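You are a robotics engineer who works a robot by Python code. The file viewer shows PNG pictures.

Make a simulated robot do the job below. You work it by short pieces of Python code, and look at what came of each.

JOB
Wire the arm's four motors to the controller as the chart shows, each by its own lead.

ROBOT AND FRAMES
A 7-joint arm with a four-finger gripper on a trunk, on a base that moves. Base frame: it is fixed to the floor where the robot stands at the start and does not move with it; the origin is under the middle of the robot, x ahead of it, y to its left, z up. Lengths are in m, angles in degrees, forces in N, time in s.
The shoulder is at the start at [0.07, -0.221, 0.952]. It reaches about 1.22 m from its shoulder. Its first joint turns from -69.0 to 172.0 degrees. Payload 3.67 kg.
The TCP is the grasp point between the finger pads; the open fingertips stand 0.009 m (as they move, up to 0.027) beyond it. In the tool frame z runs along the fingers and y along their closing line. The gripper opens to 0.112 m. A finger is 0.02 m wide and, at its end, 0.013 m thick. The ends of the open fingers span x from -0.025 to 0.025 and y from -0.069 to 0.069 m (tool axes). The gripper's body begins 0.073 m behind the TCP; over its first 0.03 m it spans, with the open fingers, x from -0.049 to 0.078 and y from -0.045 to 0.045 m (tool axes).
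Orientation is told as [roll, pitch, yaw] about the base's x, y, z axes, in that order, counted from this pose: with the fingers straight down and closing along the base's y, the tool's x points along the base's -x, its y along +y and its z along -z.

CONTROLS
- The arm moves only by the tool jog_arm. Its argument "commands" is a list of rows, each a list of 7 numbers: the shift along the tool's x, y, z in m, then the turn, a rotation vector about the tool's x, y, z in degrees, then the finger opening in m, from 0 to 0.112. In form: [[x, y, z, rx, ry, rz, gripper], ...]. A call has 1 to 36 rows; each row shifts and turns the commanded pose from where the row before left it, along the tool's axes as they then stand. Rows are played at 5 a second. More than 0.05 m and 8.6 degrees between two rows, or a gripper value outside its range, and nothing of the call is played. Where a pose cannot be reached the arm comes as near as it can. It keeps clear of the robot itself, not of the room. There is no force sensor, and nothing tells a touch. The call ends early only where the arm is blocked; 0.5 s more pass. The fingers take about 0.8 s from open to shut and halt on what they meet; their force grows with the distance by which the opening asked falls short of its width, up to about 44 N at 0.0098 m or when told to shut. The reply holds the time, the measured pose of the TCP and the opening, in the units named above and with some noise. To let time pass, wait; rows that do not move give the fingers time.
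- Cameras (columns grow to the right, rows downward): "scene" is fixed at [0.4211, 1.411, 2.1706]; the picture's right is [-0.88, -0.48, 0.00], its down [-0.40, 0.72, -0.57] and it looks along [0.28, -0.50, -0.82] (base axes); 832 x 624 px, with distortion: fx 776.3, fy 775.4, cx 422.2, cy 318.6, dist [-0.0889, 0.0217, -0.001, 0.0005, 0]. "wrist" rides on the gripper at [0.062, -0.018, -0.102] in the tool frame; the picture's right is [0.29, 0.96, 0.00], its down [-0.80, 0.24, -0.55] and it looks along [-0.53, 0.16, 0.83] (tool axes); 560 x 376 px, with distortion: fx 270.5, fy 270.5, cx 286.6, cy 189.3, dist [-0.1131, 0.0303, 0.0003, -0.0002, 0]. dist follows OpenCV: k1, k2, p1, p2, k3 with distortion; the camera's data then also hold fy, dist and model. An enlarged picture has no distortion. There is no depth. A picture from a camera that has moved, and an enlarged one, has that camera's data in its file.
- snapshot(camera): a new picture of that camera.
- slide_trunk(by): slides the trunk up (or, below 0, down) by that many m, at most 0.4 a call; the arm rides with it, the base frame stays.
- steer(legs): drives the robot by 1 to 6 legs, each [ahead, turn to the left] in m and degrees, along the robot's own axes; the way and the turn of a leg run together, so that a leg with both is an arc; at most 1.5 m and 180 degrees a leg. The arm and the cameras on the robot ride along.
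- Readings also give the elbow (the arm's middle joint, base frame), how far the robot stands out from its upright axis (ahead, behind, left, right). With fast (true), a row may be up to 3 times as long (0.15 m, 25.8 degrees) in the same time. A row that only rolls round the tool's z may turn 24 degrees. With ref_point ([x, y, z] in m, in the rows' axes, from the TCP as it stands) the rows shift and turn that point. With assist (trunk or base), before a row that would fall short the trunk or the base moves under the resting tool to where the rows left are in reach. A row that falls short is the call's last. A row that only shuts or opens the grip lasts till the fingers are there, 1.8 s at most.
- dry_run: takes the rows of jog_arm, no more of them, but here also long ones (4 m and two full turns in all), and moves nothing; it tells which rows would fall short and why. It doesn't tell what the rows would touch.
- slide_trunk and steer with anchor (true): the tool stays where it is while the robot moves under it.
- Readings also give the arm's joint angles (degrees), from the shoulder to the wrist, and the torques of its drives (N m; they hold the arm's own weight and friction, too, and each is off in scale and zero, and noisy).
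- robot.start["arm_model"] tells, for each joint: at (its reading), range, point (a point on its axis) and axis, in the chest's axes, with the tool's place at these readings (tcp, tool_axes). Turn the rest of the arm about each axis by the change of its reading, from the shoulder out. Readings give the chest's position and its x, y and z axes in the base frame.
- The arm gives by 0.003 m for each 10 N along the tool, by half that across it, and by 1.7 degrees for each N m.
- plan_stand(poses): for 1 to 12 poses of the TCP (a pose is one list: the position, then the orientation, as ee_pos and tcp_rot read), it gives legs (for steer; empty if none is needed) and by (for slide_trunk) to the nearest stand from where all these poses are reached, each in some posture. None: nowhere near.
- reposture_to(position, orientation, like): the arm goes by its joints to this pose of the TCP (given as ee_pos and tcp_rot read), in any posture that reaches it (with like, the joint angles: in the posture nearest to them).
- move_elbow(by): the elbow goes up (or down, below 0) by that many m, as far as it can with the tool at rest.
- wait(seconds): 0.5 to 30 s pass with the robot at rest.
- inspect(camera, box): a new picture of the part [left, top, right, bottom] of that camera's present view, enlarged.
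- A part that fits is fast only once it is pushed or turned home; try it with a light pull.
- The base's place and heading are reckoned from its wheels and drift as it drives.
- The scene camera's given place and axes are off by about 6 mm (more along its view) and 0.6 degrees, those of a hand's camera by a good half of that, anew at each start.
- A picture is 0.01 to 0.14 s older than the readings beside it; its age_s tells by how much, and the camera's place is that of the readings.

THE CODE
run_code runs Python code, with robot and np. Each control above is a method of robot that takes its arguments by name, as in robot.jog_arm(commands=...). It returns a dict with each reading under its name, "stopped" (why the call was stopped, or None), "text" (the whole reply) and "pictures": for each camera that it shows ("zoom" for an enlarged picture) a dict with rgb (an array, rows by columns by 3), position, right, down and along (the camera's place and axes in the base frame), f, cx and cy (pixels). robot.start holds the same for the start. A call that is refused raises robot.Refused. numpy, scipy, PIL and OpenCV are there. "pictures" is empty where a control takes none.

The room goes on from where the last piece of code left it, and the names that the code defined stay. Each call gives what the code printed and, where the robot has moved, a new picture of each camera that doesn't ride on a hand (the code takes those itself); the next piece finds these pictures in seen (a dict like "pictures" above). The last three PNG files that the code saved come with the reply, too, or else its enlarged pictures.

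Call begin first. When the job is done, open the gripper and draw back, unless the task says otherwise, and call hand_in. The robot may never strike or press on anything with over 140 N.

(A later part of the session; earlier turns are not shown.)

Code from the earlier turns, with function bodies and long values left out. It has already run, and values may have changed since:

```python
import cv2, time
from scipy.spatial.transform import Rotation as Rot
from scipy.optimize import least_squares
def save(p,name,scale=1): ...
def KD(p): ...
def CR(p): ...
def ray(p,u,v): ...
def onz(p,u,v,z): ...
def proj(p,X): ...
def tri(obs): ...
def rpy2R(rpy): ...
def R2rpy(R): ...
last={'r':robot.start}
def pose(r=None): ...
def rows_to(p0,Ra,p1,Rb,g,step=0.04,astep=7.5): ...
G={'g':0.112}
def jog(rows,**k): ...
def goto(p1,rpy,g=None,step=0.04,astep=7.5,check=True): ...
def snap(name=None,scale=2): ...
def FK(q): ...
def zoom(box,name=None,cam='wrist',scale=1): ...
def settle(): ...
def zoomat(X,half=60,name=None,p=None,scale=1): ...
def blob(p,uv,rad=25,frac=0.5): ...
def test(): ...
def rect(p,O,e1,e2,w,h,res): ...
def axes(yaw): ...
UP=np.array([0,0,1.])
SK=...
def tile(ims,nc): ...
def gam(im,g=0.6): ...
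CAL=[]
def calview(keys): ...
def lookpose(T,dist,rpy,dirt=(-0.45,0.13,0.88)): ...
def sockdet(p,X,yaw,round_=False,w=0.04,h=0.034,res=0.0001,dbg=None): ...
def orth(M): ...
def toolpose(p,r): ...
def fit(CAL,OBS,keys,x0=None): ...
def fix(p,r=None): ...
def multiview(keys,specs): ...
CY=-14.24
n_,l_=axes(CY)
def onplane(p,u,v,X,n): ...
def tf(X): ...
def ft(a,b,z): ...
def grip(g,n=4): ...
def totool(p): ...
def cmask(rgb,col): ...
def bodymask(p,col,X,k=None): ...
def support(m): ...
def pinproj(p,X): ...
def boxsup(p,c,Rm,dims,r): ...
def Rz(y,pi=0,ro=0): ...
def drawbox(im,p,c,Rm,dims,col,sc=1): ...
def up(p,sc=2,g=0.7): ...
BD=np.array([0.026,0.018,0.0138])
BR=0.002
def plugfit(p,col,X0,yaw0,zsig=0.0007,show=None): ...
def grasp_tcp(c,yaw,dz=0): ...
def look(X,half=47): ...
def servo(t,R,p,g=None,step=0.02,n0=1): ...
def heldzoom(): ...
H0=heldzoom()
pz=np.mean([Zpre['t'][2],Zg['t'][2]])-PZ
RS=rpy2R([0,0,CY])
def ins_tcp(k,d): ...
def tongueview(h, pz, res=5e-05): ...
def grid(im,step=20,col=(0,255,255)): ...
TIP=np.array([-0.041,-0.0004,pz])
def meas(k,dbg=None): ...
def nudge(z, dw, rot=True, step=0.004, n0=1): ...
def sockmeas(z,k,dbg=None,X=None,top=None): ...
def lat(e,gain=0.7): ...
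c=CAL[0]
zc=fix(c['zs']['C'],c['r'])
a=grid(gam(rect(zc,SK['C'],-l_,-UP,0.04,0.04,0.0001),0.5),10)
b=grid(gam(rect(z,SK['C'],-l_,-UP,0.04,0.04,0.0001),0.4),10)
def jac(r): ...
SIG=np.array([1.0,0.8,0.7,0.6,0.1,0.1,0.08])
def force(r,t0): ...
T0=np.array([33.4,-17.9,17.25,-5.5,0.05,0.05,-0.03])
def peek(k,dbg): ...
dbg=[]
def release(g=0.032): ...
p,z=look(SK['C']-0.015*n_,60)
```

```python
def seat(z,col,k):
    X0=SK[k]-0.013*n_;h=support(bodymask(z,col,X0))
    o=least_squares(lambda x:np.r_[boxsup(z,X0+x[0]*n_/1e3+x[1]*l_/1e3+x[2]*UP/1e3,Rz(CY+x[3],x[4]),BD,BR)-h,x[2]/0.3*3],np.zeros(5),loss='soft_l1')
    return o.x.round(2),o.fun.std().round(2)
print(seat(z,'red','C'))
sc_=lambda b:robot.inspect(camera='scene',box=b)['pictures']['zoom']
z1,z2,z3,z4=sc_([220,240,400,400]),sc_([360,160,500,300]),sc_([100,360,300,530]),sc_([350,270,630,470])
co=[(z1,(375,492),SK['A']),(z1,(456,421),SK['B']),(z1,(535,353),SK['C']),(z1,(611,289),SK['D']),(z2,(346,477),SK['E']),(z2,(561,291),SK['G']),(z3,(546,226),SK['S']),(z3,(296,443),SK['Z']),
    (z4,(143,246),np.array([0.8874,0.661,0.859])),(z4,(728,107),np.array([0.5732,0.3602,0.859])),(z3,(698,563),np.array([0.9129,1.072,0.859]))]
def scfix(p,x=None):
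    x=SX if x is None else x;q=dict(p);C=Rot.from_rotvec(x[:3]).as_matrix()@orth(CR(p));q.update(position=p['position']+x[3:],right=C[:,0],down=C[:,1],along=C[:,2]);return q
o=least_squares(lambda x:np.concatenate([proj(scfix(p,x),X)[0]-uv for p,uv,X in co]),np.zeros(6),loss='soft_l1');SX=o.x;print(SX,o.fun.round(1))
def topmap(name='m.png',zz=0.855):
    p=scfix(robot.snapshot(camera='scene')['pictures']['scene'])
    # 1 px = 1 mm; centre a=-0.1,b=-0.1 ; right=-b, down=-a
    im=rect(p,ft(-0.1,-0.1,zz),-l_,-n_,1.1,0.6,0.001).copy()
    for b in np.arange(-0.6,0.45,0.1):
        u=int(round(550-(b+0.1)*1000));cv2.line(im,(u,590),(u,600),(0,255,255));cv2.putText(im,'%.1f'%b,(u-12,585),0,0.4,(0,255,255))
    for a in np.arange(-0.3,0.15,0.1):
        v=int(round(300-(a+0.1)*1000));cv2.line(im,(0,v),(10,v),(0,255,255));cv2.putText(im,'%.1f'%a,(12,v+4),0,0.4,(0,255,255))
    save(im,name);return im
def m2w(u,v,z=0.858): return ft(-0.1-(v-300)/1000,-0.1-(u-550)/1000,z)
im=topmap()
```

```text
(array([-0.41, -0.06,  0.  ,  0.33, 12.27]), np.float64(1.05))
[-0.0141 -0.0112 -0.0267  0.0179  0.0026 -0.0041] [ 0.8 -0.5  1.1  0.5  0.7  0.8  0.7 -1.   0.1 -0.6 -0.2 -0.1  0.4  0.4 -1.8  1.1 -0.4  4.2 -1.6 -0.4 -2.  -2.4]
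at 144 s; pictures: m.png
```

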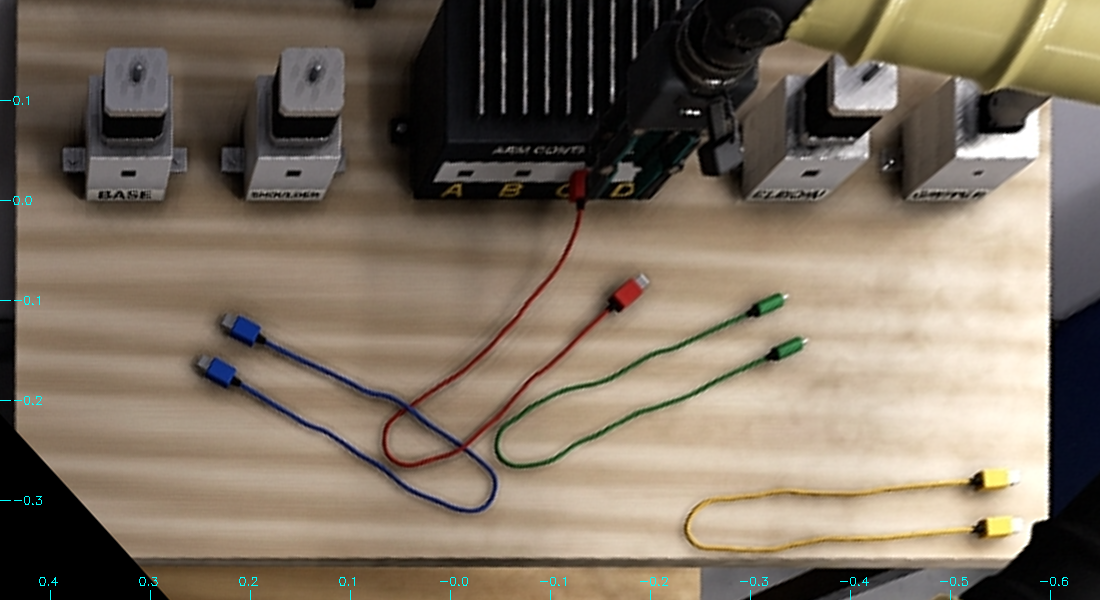

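```python
PZ=0.8582
GX,GZ=-0.0185,0.0208
def hover(col,c,yw,show='a.png'):
    p,R=pose()
    if p[2]<1.0: goto([p[0],p[1],1.0],R)
    if goto(grasp_tcp(c,yw,0.12),[0,0,yw],g=0.034) is None: return
    settle();p,z=look(c,60);c,yw,e=plugfit(z,col,c,yw,zsig=0.0002);print(c,round(yw,2),round(e,2))
    servo(grasp_tcp(c,yw,0.035),rpy2R([0,0,yw]),z,step=0.025);r=settle();print(r['joint angles'],r['elbow'])
    p,z=look(c,52);c,yw,e=plugfit(z,col,c,yw,zsig=0.0002,show=show);print(c,round(yw,2),round(e,2),z['R'].T@(c-z['t']));save(p,'b.png',2)
    return c,yw,z
c,yw,z=hover('blue',m2w(243,329),CY+59)
```

```text
[0.9464 1.039  0.8581] 48.58 0.33
[120.1, 25.9, 59.7, 107.3, -67.1, -68.2, 32.2] [0.829, 0.5885, 1.2964]
[0.9468 1.0386 0.8568] 48.55 0.65 [-0.0177  0.0002  0.0558]
at 149 s; pictures: scene, a.png, b.png
```

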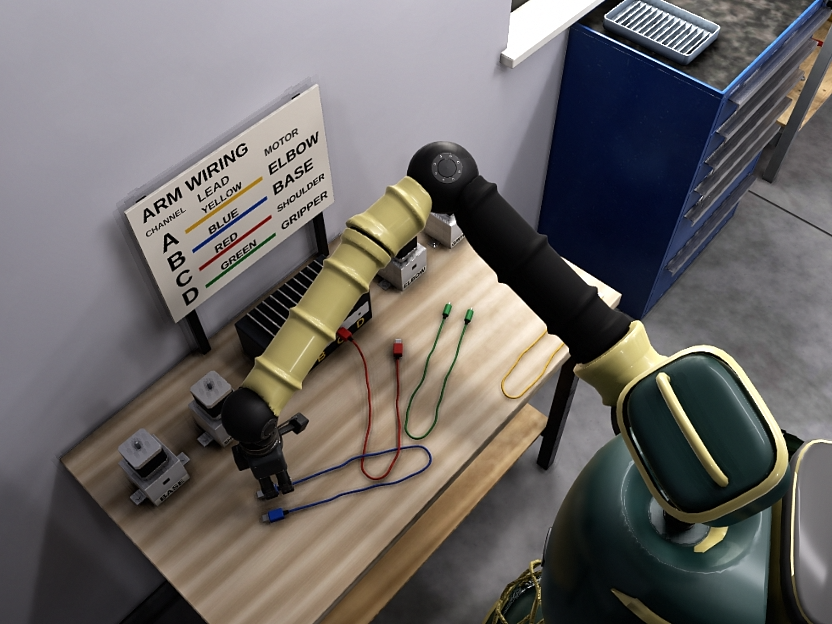

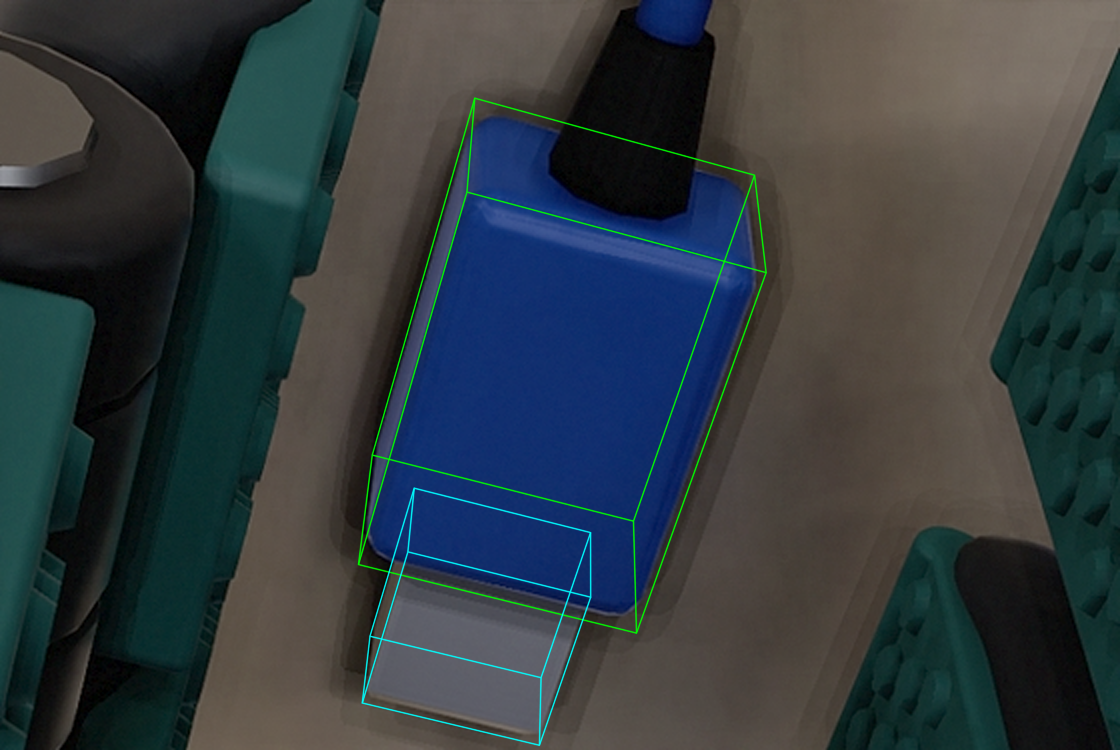

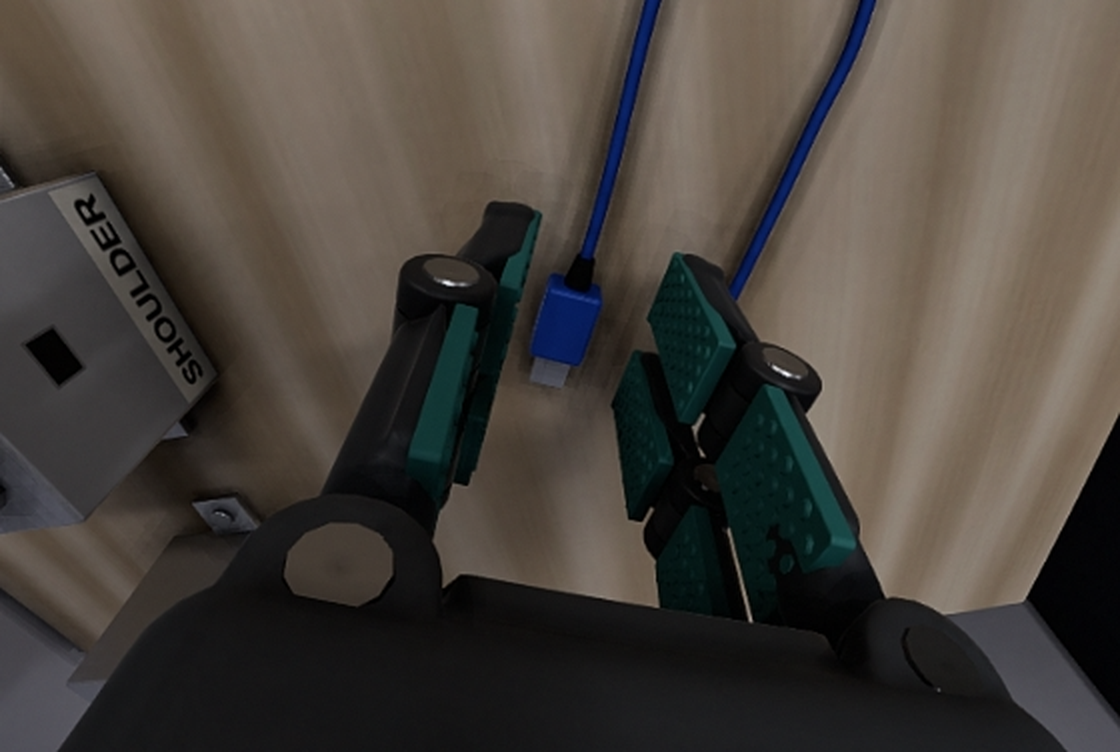

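```python
def pick(col,c,yw,z,gg=0.010):
    global pz,H0
    c=c.copy();o,d=z['position'],c-z['position'];c=o+d*(PZ-o[2])/d[2]
    Rg=rpy2R([0,0,yw])
    servo(grasp_tcp(c,yw,0.007),Rg,z,step=0.015);settle();z=fix(snap())
    servo(grasp_tcp(c,yw,0.0),Rg,z,step=0.01);settle();z=fix(snap());print('plug in tool',z['R'].T@(c-z['t']),R2rpy(z['R']));za=z['t'][2]
    jog([[0,0,0,0,0,0,float(g)] for g in (0.028,0.023,0.019,0.015,gg,gg,gg)]);G['g']=gg;r=settle()
    H0=heldzoom();pz=0.5*(za+H0['t'][2])-PZ;print('gap',r['finger_gap'],'pz',pz)
    jog([[0,0,-0.005,0,0,0,gg],[0,0,-0.015,0,0,0,gg],[0,0,-0.025,0,0,0,gg]]);settle()
    H1=heldzoom()
    save(tile([grid(gam(tongueview(H0,pz))),grid(gam(tongueview(H1,pz)))],2),'a.png')
    return H1
def tipfrom(h,col):
    im=tongueview(h,pz);m=cmask(im,col)[:,180:300]
    rows=np.array([np.nonzero(m[:,j])[0].max() for j in range(m.shape[1]) if m[:,j].any()])
    x=-0.037+0.012-(np.median(rows)+1)*0.00005
    return np.array([x-0.0104,-0.0004,pz])
H1=pick('blue',c,yw,z);TIP=tipfrom(H1,'blue');print(TIP)
```

```text
plug in tool [-0.0184  0.0004  0.0198] [-0.2642 -0.1551 48.4981]
gap 0.0178 pz 0.019514906269273324
[-0.0377 -0.0004  0.0195]
at 156 s; pictures: scene, a.png
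```

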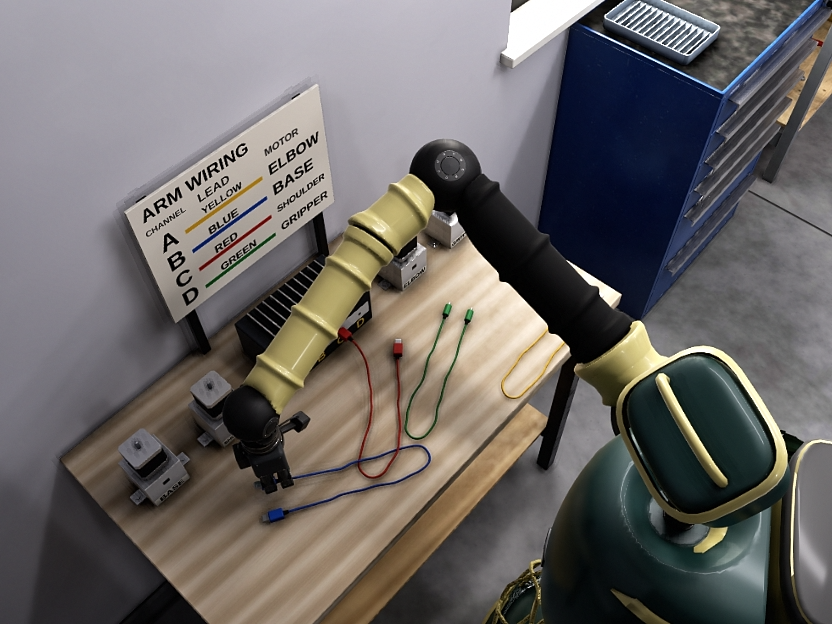

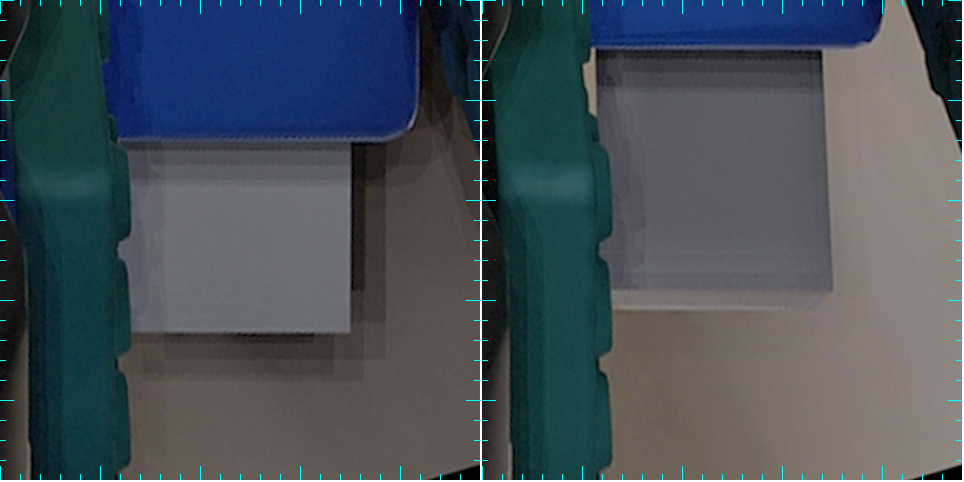

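```python
r=settle();print(r['text']);p=fix(snap('b.png'));z=fix(zoom([215,130,345,240]));save(up(z),'a.png')
zs=robot.inspect(camera='scene',box=[230,420,400,540])['pictures']['zoom'];save(zs,'c.png')
```

```text
time_s: 156.2
ee_pos: [0.9325, 1.0253, 0.9213]
tcp_rot: [0.0, -0.1, 48.4]
finger_gap: 0.0178
joint angles: [120.9, 26.2, 60.0, 107.7, -66.9, -68.7, 32.5]
joint torques: [44.4, -1.51, 17.13, -6.92, -0.09, 0.14, 0.04]
elbow: [0.8271, 0.5825, 1.3016]
trunk travel left (down, up): [-0.52, 0.32]
robot x, y, heading: [0.2629, 0.9041, 11.1]
stands out: [0.737, 0.28, 0.3, 0.512]
chest position: [0.2622, 0.9041, 1.0706]
chest axes: [[0.9814, 0.192, -0.0002], [-0.192, 0.9814, 0.0003], [0.0002, -0.0003, 1.0]]
at 156 s; pictures: scene, b.png, a.png, c.png
```

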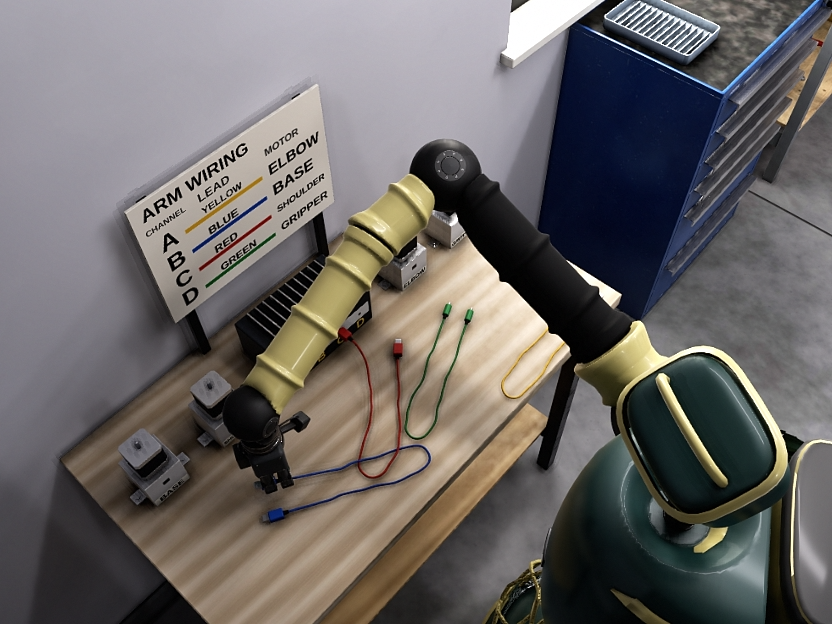

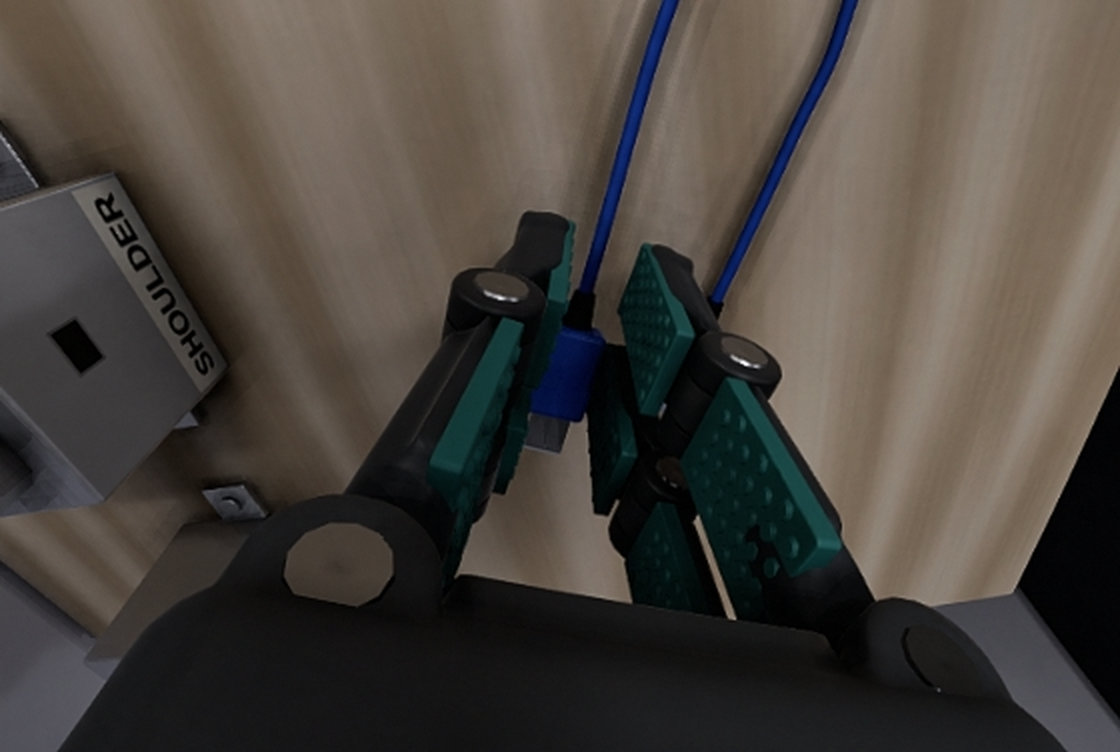

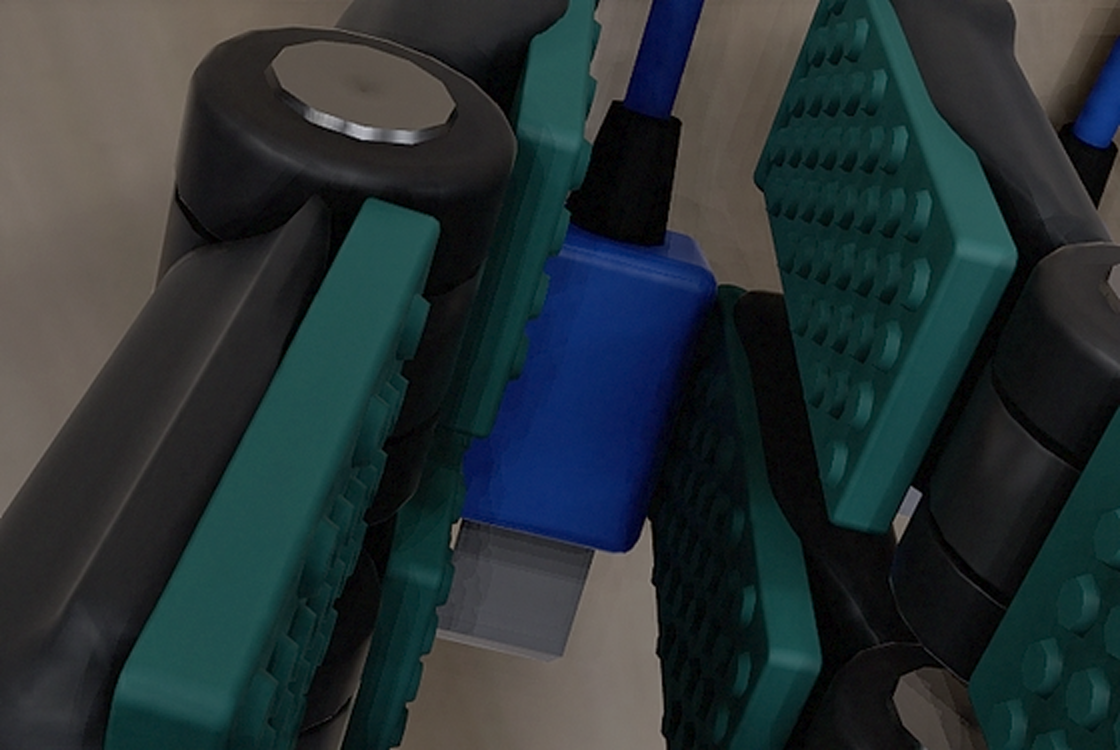

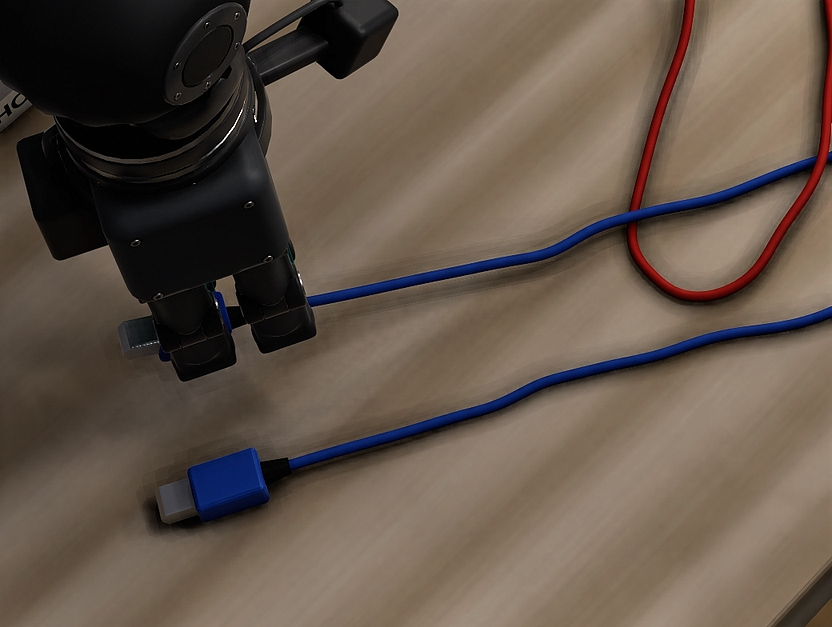

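```python
Ha=heldzoom();robot.wait(seconds=3);Hb=heldzoom()
jog([[0,0,0.015,0,0,0,0.01]]*2+[[0,0,0.006,0,0,0,0.01]]);settle();Hc=heldzoom();print(Hc['t'])
jog([[0,0,0.003,0,0,0,0.01]]*2);r=settle();Hd=heldzoom();print(Hd['t'],r['joint torques'])
save(tile([grid(gam(tongueview(h,pz))) for h in (Ha,Hb,Hc,Hd)],2),'a.png')
```

```text
[0.9351 1.026  0.8868]
[0.9352 1.0257 0.8863] [34.73, -3.7, 11.16, -3.28, 0.5, 0.27, -0.08]
at 162 s; pictures: scene, a.png
```

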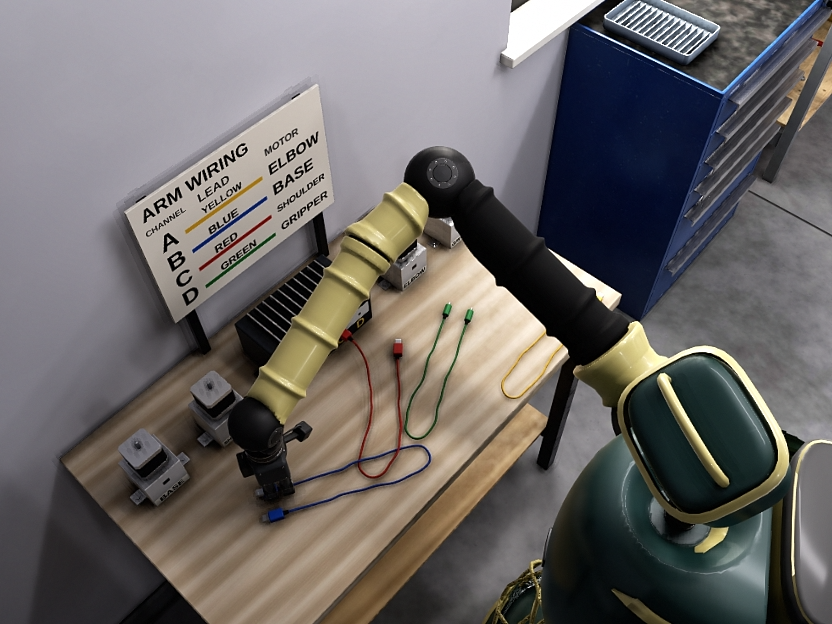

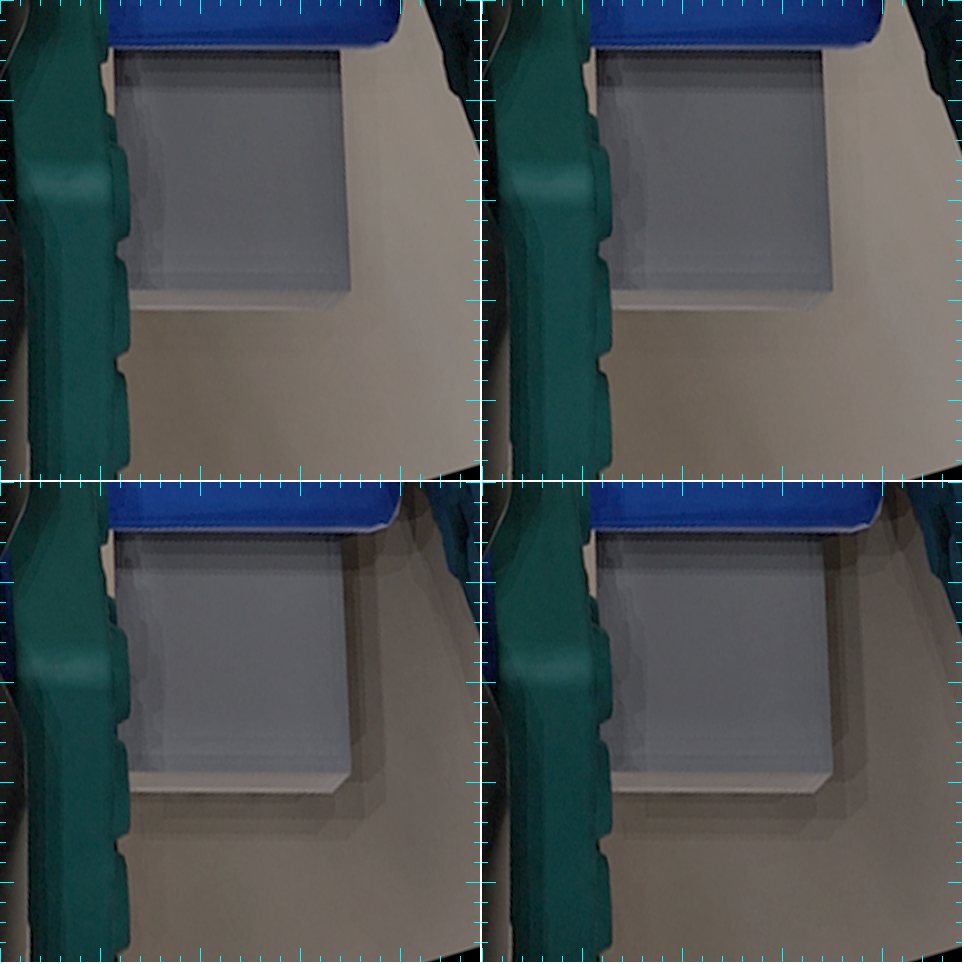

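```python
jog([[0,0,-0.005,0,0,0,0.01],[0,0,0,0,0,0,0.01]])
jog([[0,0,0,0,0,0,float(x)] for x in (0.016,0.02,0.024,0.03,0.034,0.034)]);G['g']=0.034
jog([[0,0,-0.014,0,0,0,0.034]]*2);settle()
p,z=look(c,52);c,yw,e=plugfit(z,'blue',c,yw,zsig=0.0002,show='a.png');print(c,round(yw,2),round(e,2),z['R'].T@(c-z['t']))
```

```text
[0.9485 1.0393 0.8564] 48.73 0.53 [-0.0201 -0.0017  0.0564]
at 165 s; pictures: scene, a.png
```

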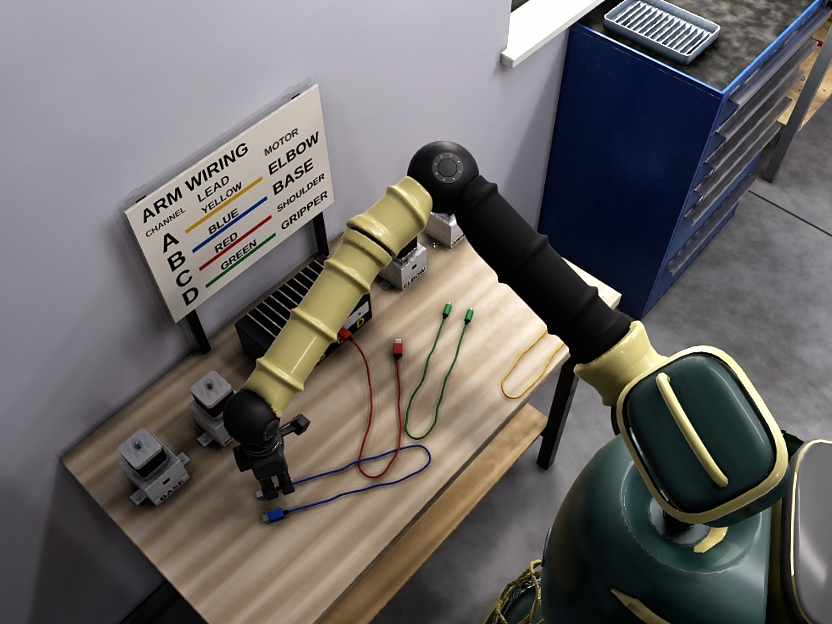

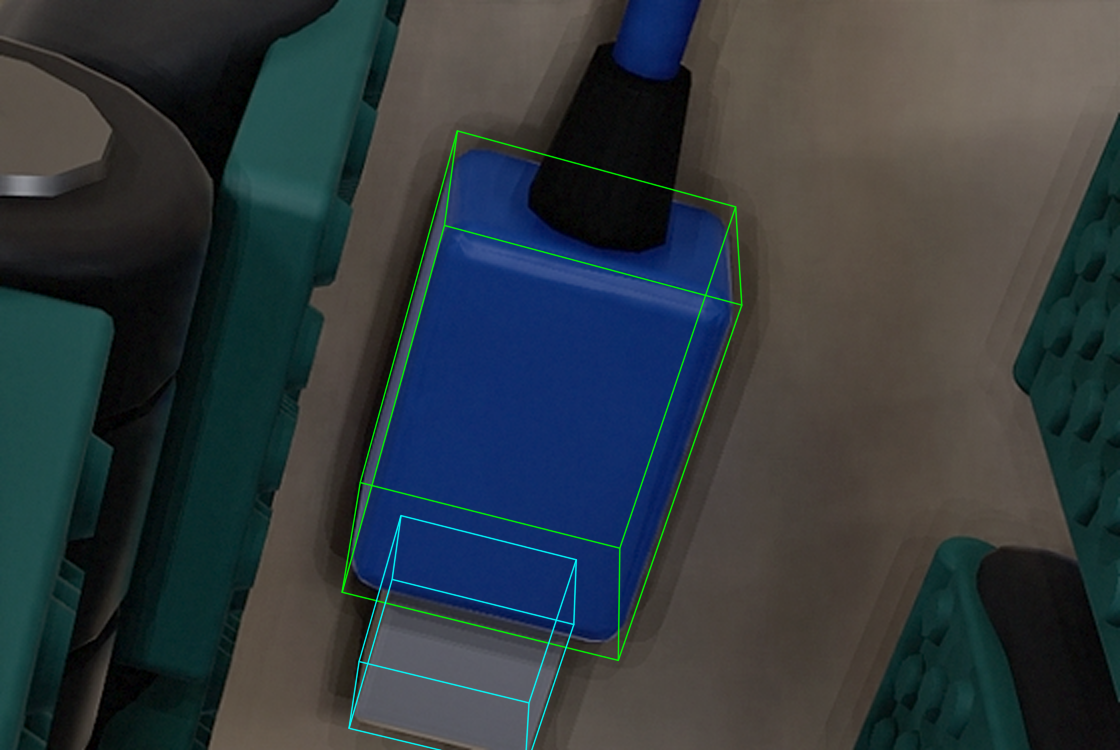

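```python
GX,GZ=-0.0175,0.0210
def pick(col,c,yw,z,gg=0.010):
    global pz,H0
    c=c.copy();o,d=z['position'],c-z['position'];c=o+d*(PZ-o[2])/d[2]
    Rg=rpy2R([0,0,yw])
    servo(grasp_tcp(c,yw,0.007),Rg,z,step=0.015);settle();z=fix(snap())
    servo(grasp_tcp(c,yw,0.0),Rg,z,step=0.01);r=settle();z=fix(snap());print('plug in tool',z['R'].T@(c-z['t']),R2rpy(z['R']),r['joint torques']);za=z['t'][2]
    jog([[0,0,0,0,0,0,float(g)] for g in (0.028,0.023,0.019,0.015,gg,gg,gg)]);G['g']=gg;r=settle()
    H0=heldzoom();pz=0.5*(za+H0['t'][2])-PZ;print('gap',r['finger_gap'],'pz',pz,r['joint torques'])
    Hs=[H0]
    for dx,dz,n in ((0.0005,0.002,2),(0.001,0.005,2),(0.003,0.008,3)):
        jog([[dx,0,-dz,0,0,0,gg]]*n);r=settle();Hs.append(heldzoom());print(r['finger_gap'],r['joint torques'])
    save(tile([grid(gam(tongueview(h,pz))) for h in Hs],2),'a.png')
    return Hs[-1]
H1=pick('blue',c,yw,z);TIP=tipfrom(H1,'blue');print(TIP)
```

```text
plug in tool [-0.0168  0.0016  0.0212] [-0.1435  0.3324 48.8899] [45.15, -1.63, 16.93, -6.05, 0.02, 0.15, 0.08]
gap 0.0178 pz 0.020956304040530616 [44.81, -1.55, 16.72, -5.5, -0.05, -0.01, -0.09]
0.0178 [44.29, -2.2, 17.14, -5.94, 0.06, 0.02, -0.06]
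0.0178 [44.09, -2.35, 16.72, -6.76, -0.02, 0.08, -0.05]
0.0178 [43.84, -2.26, 16.87, -6.4, 0.17, 0.2, -0.05]
[-0.0422 -0.0004  0.021 ]
at 175 s; pictures: scene, a.png
```

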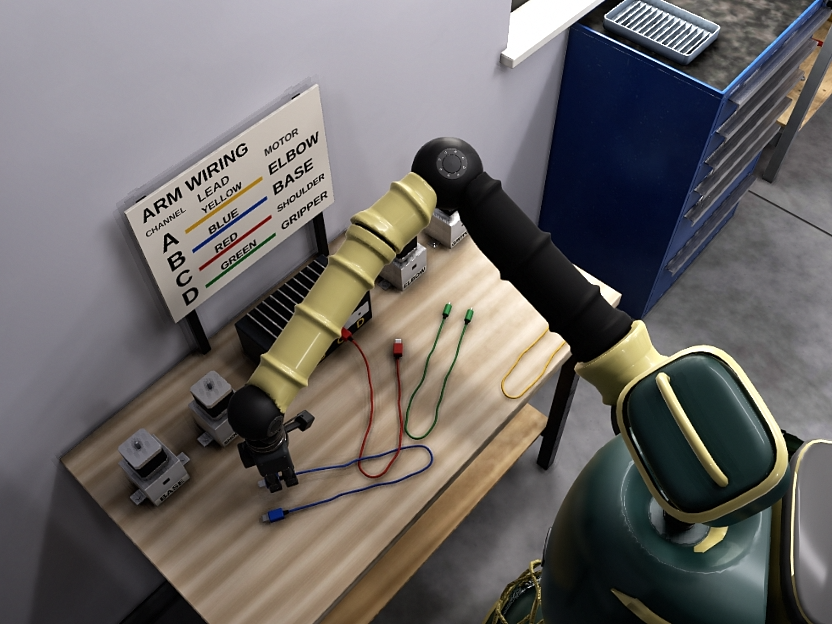

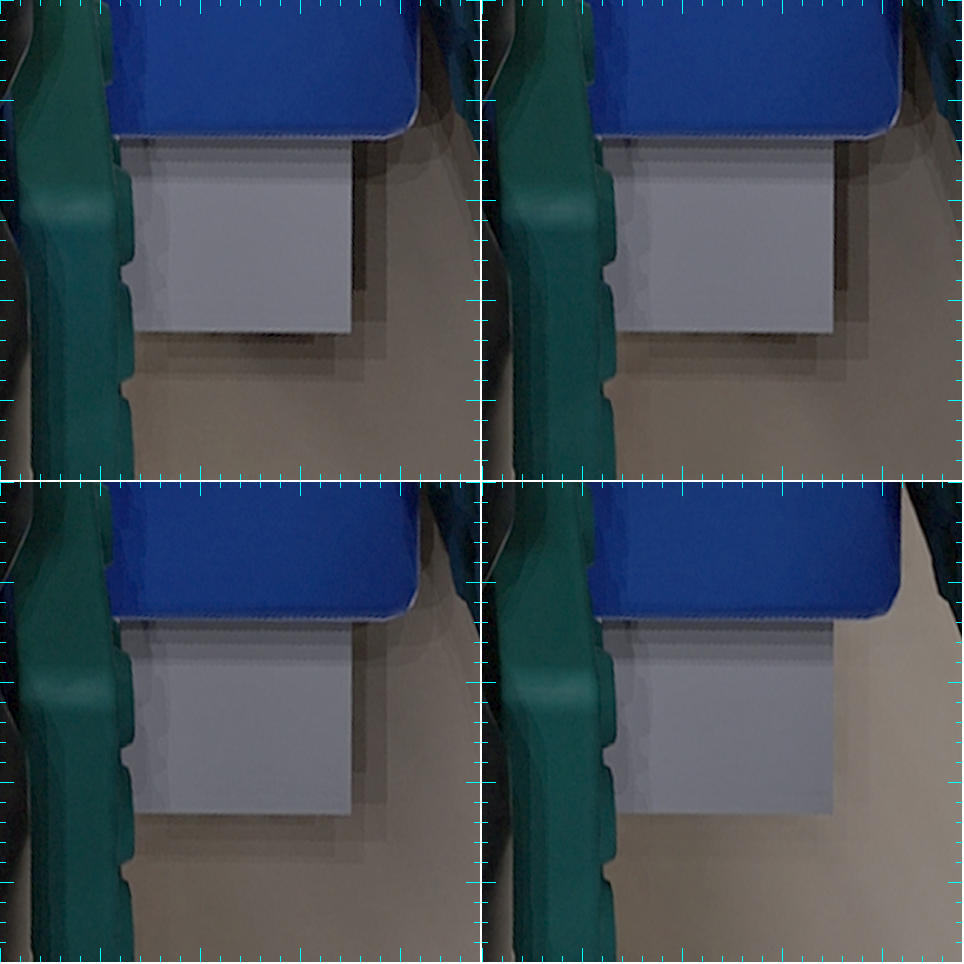

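```python
def approach(k,col):
    global TIP,T0
    goto(ins_tcp(k,0.025),RS,step=0.008);settle()
    h=heldzoom();t2=tipfrom(h,col);print('tip',TIP,t2);dbg=[grid(gam(tongueview(h,pz)))]
    if abs(t2[0]-TIP[0])>0.0007:
        save(dbg[0],'a.png');print('PLUG MOVED');return None,None
    z,e,sc=meas(k);ts=[]
    for d in (0.016,0.012,0.009,0.0055):
        if sc<0.8: print('poor match');break
        nudge(z,(e@n_-d)*n_+lat(e,1 if d>0.011 else 0.7),rot=d>0.013); dd=[]; z,e,sc=meas(k,dd);ts.append(last['r']['joint torques'])
    T0=np.mean(ts,0)
    save(tile(dbg+[cv2.resize(dd[0],None,fx=2,fy=2)],2),'a.png')
    return z,e
p,R=pose()
goto(ins_tcp('B',0.06)+0.008*UP,RS,step=0.012,astep=4)
z,e=approach('B','blue');p=snap('b.png')
```

```text
tip [-0.0422 -0.0004  0.021 ] [-0.0422 -0.0004  0.021 ]
B vis d=24.4 lat=1.50 up=-1.73 sc=0.98 | read d=24.1 lat=0.63 up=-2.21 | rpy [-0.12 -0.41  0.3 ]
B vis d=16.6 lat=0.07 up=0.08 sc=0.97 | read d=16.5 lat=-0.47 up=-0.08 | rpy [-0.03  0.42 -0.22]
B vis d=12.6 lat=0.32 up=-0.46 sc=0.96 | read d=12.1 lat=-0.31 up=-1.02 | rpy [ 0.03  0.43 -0.15]
B vis d=7.3 lat=0.27 up=0.63 sc=0.95 | read d=7.0 lat=-0.06 up=0.32 | rpy [ 0.02  0.43 -0.2 ]
B vis d=7.3 lat=0.22 up=0.63 sc=0.95 | read d=7.0 lat=-0.14 up=0.32 | rpy [ 0.02  0.43 -0.2 ]
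at 187 s; pictures: scene, a.png, b.png
```

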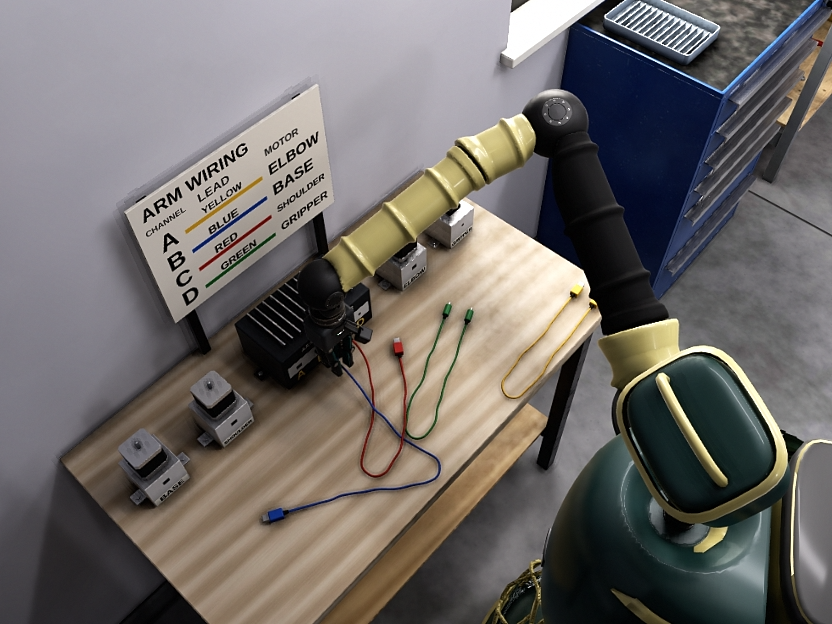

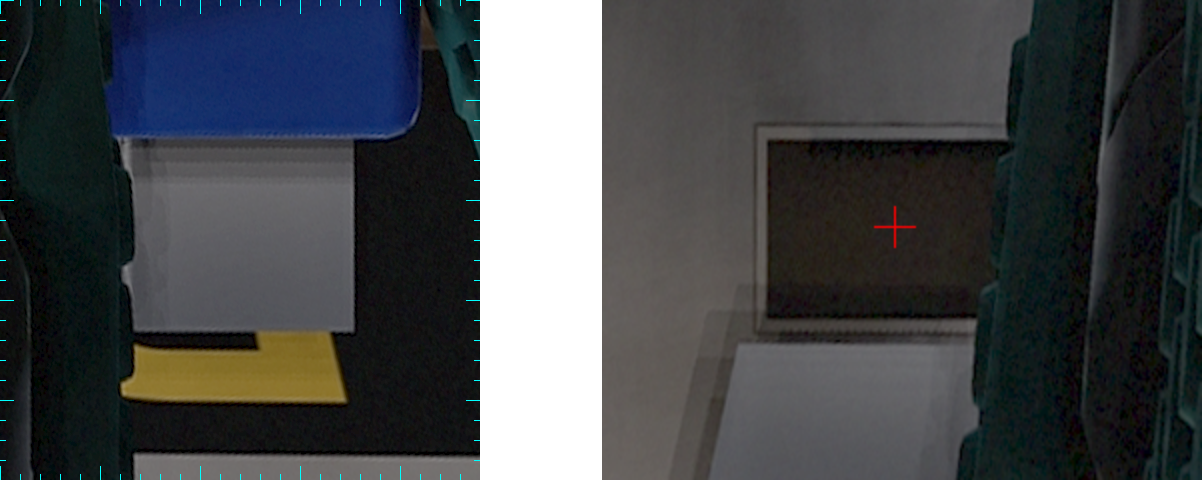

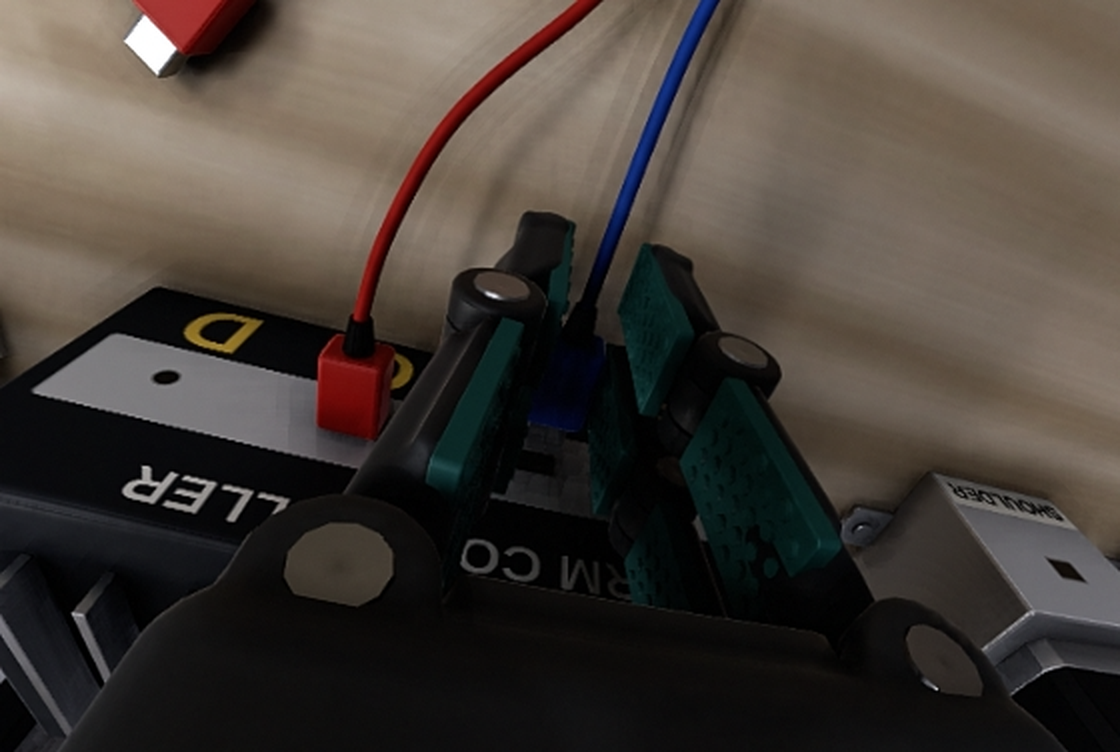

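```python
def insert(k,z,e,home=-0.0105):
    dbg=[]
    nudge(z,0.002*n_,rot=False);z,e,sc=meas(k)
    if sc<0.82: e=SK[k]-z['t']-z['R']@TIP; e=(e@n_)*n_
    nudge(z,max(e@n_-0.0015,0.001)*n_+lat(e,0.6),rot=False);z,e0=peek(k,dbg)
    for i in range(14):
        d=e0@n_;F=last['F']
        if d>-0.003 and F[0]>10: print('BLOCKED EARLY');break
        if F[0]>19: break
        nudge(z,(0.002 if d>-0.002 or d<-0.008 else 0.003)*n_,rot=False);z,e0=peek(k,dbg)
    save(tile(dbg[:3]+dbg[-1:],2),'a.png')
    save(grid(gam(rect(z,SK[k],-l_,-UP,0.04,0.04,0.0001),0.4),10),'b.png',1.5)
    return z,e0
z,e0=insert('B',z,e)
```

```text
B vis d=4.6 lat=0.92 up=-0.51 sc=0.86 | read d=4.3 lat=0.86 up=-0.71 | rpy [-0.11  0.47 -0.11]
B read d=1.0 lat=0.05 up=-0.46 [ 0.01  0.32 -0.21] F [-0.3  0.3 -0.1] 0.0178
B read d=0.0 lat=-0.33 up=-0.51 [ 0.    0.56 -0.25] F [-0.  -0.7  1.3] 0.0178
B read d=-1.4 lat=-0.11 up=-0.48 [-0.04  0.66 -0.36] F [2.1 0.8 2.5] 0.0178
B read d=-2.8 lat=-0.29 up=-0.99 [-0.06  0.69 -0.37] F [3.3 0.8 2.2] 0.0178
B read d=-5.1 lat=-0.46 up=-0.75 [-0.06  0.68 -0.36] F [4.  2.1 1.5] 0.0178
B read d=-6.2 lat=-0.42 up=-1.02 [-0.28  0.84 -0.64] F [8.5 3.9 2.1] 0.0178
B read d=-9.8 lat=0.23 up=-0.27 [-0.17  0.93 -0.43] F [ 9.6  3.2 -0.4] 0.0178
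B read d=-11.2 lat=0.14 up=-0.40 [-0.12  0.79 -0.53] F [9.3 3.  0.4] 0.0178
B read d=-11.2 lat=-0.75 up=-0.40 [-0.07  1.04 -0.18] F [15.6  1.3 -0.6] 0.0178
B read d=-11.0 lat=-0.99 up=-0.02 [-0.11  1.31 -0.23] F [22.4  2.6  1.4] 0.0178
at 198 s; pictures: scene, a.png, b.png
```

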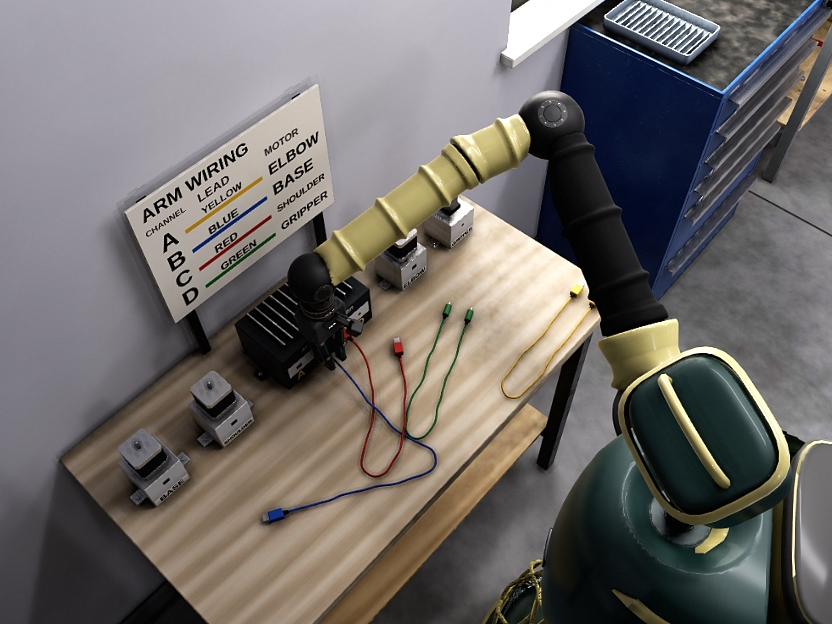

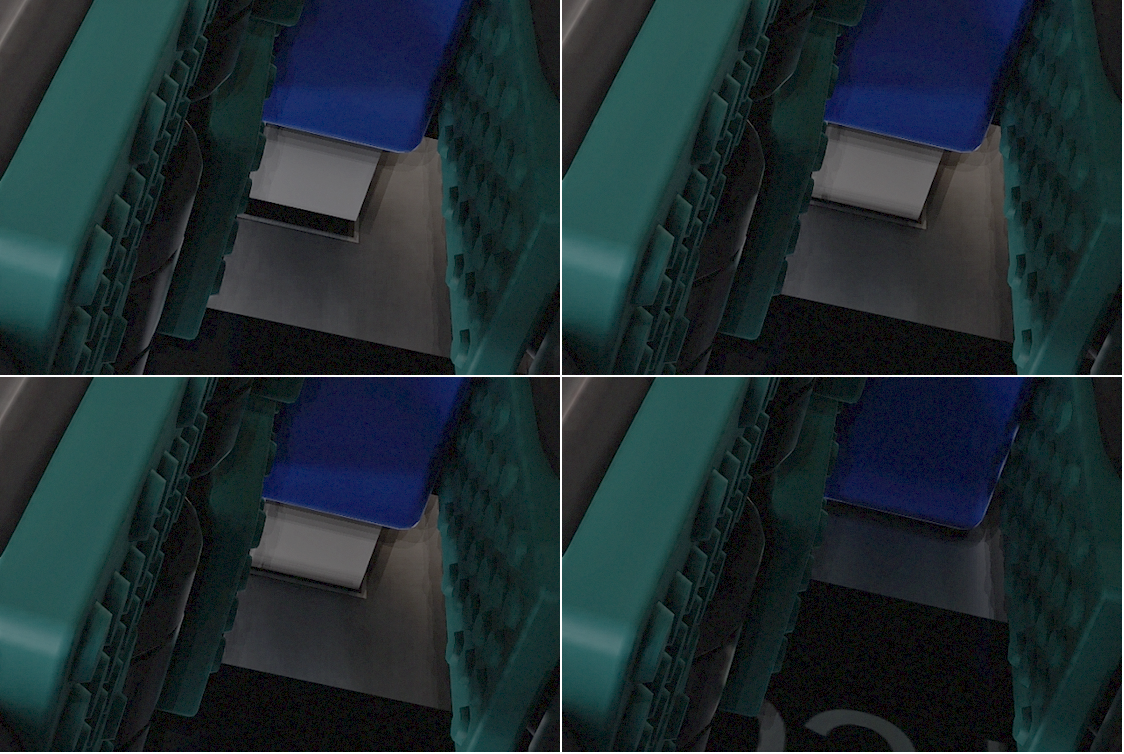

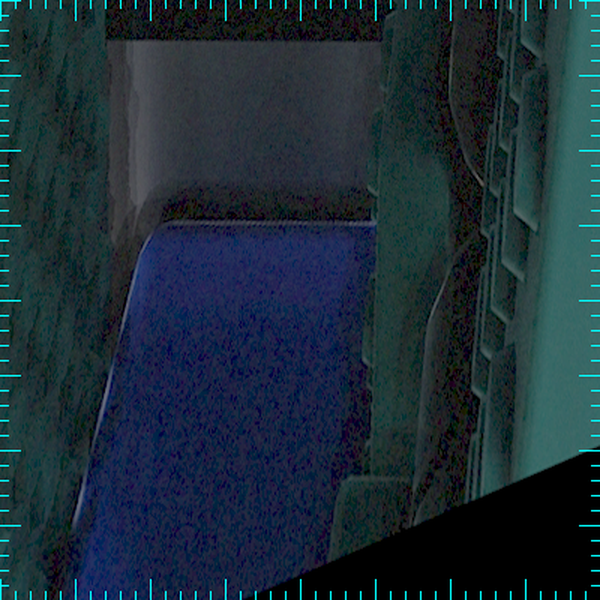

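```python
def finish(k,z,e0):
    dbg=[];d0=e0@n_
    for i in range(10):
        nudge(z,-(0.003 if last['F'][0]>8 else 0.001)*n_,rot=False);z,e0=peek(k,dbg)
        if last['F'][0]<-2.5 or e0@n_>d0+0.0015: break
    ok=e0@n_<d0+0.0015;print('held under pull:',ok)
    nudge(z,0.0055*n_,rot=False);z,e0=peek(k,dbg)
    for i in range(3):
        if last['F'][0]<11: nudge(z,0.0015*n_,rot=False);z,e0=peek(k,dbg)
    nudge(z,-0.003*n_,rot=False);z,e0=peek(k,dbg)
    return ok
if finish('B',z,e0):
    release();settle()
    p,z=look(SK['B']-0.015*n_,70);save(up(z),'a.png')
    goto(ft(-0.2,0.15,1.05),[0,0,CY+30]);im=topmap()
```

```text
B read d=-10.9 lat=-0.13 up=-0.37 [-0.17  0.89 -0.24] F [14.5  3.   0.6] 0.0178
B read d=-10.6 lat=-0.35 up=-1.09 [-0.15  0.64 -0.24] F [6.1 1.6 2.1] 0.0178
B read d=-10.6 lat=-0.33 up=-1.08 [-0.1   0.54 -0.19] F [3.6 0.8 1.2] 0.0178
B read d=-11.0 lat=-0.78 up=-0.10 [-0.04  0.48 -0.27] F [-1.3  0.9  2.8] 0.0178
B read d=-10.6 lat=-0.69 up=-0.21 [-0.08  0.43 -0.34] F [-3.   2.9  2.5] 0.0178
held under pull: True
B read d=-11.2 lat=-0.78 up=-0.48 [-0.23  0.88 -0.32] F [8.9 3.2 2.6] 0.0178
B read d=-11.1 lat=-0.78 up=-0.32 [-0.28  1.09 -0.31] F [13.8  3.2  2.3] 0.0178
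B read d=-10.8 lat=-0.58 up=-0.03 [-0.13  0.65 -0.39] F [6.4 3.7 1.3] 0.0178
at 212 s; pictures: scene, a.png, m.png
```

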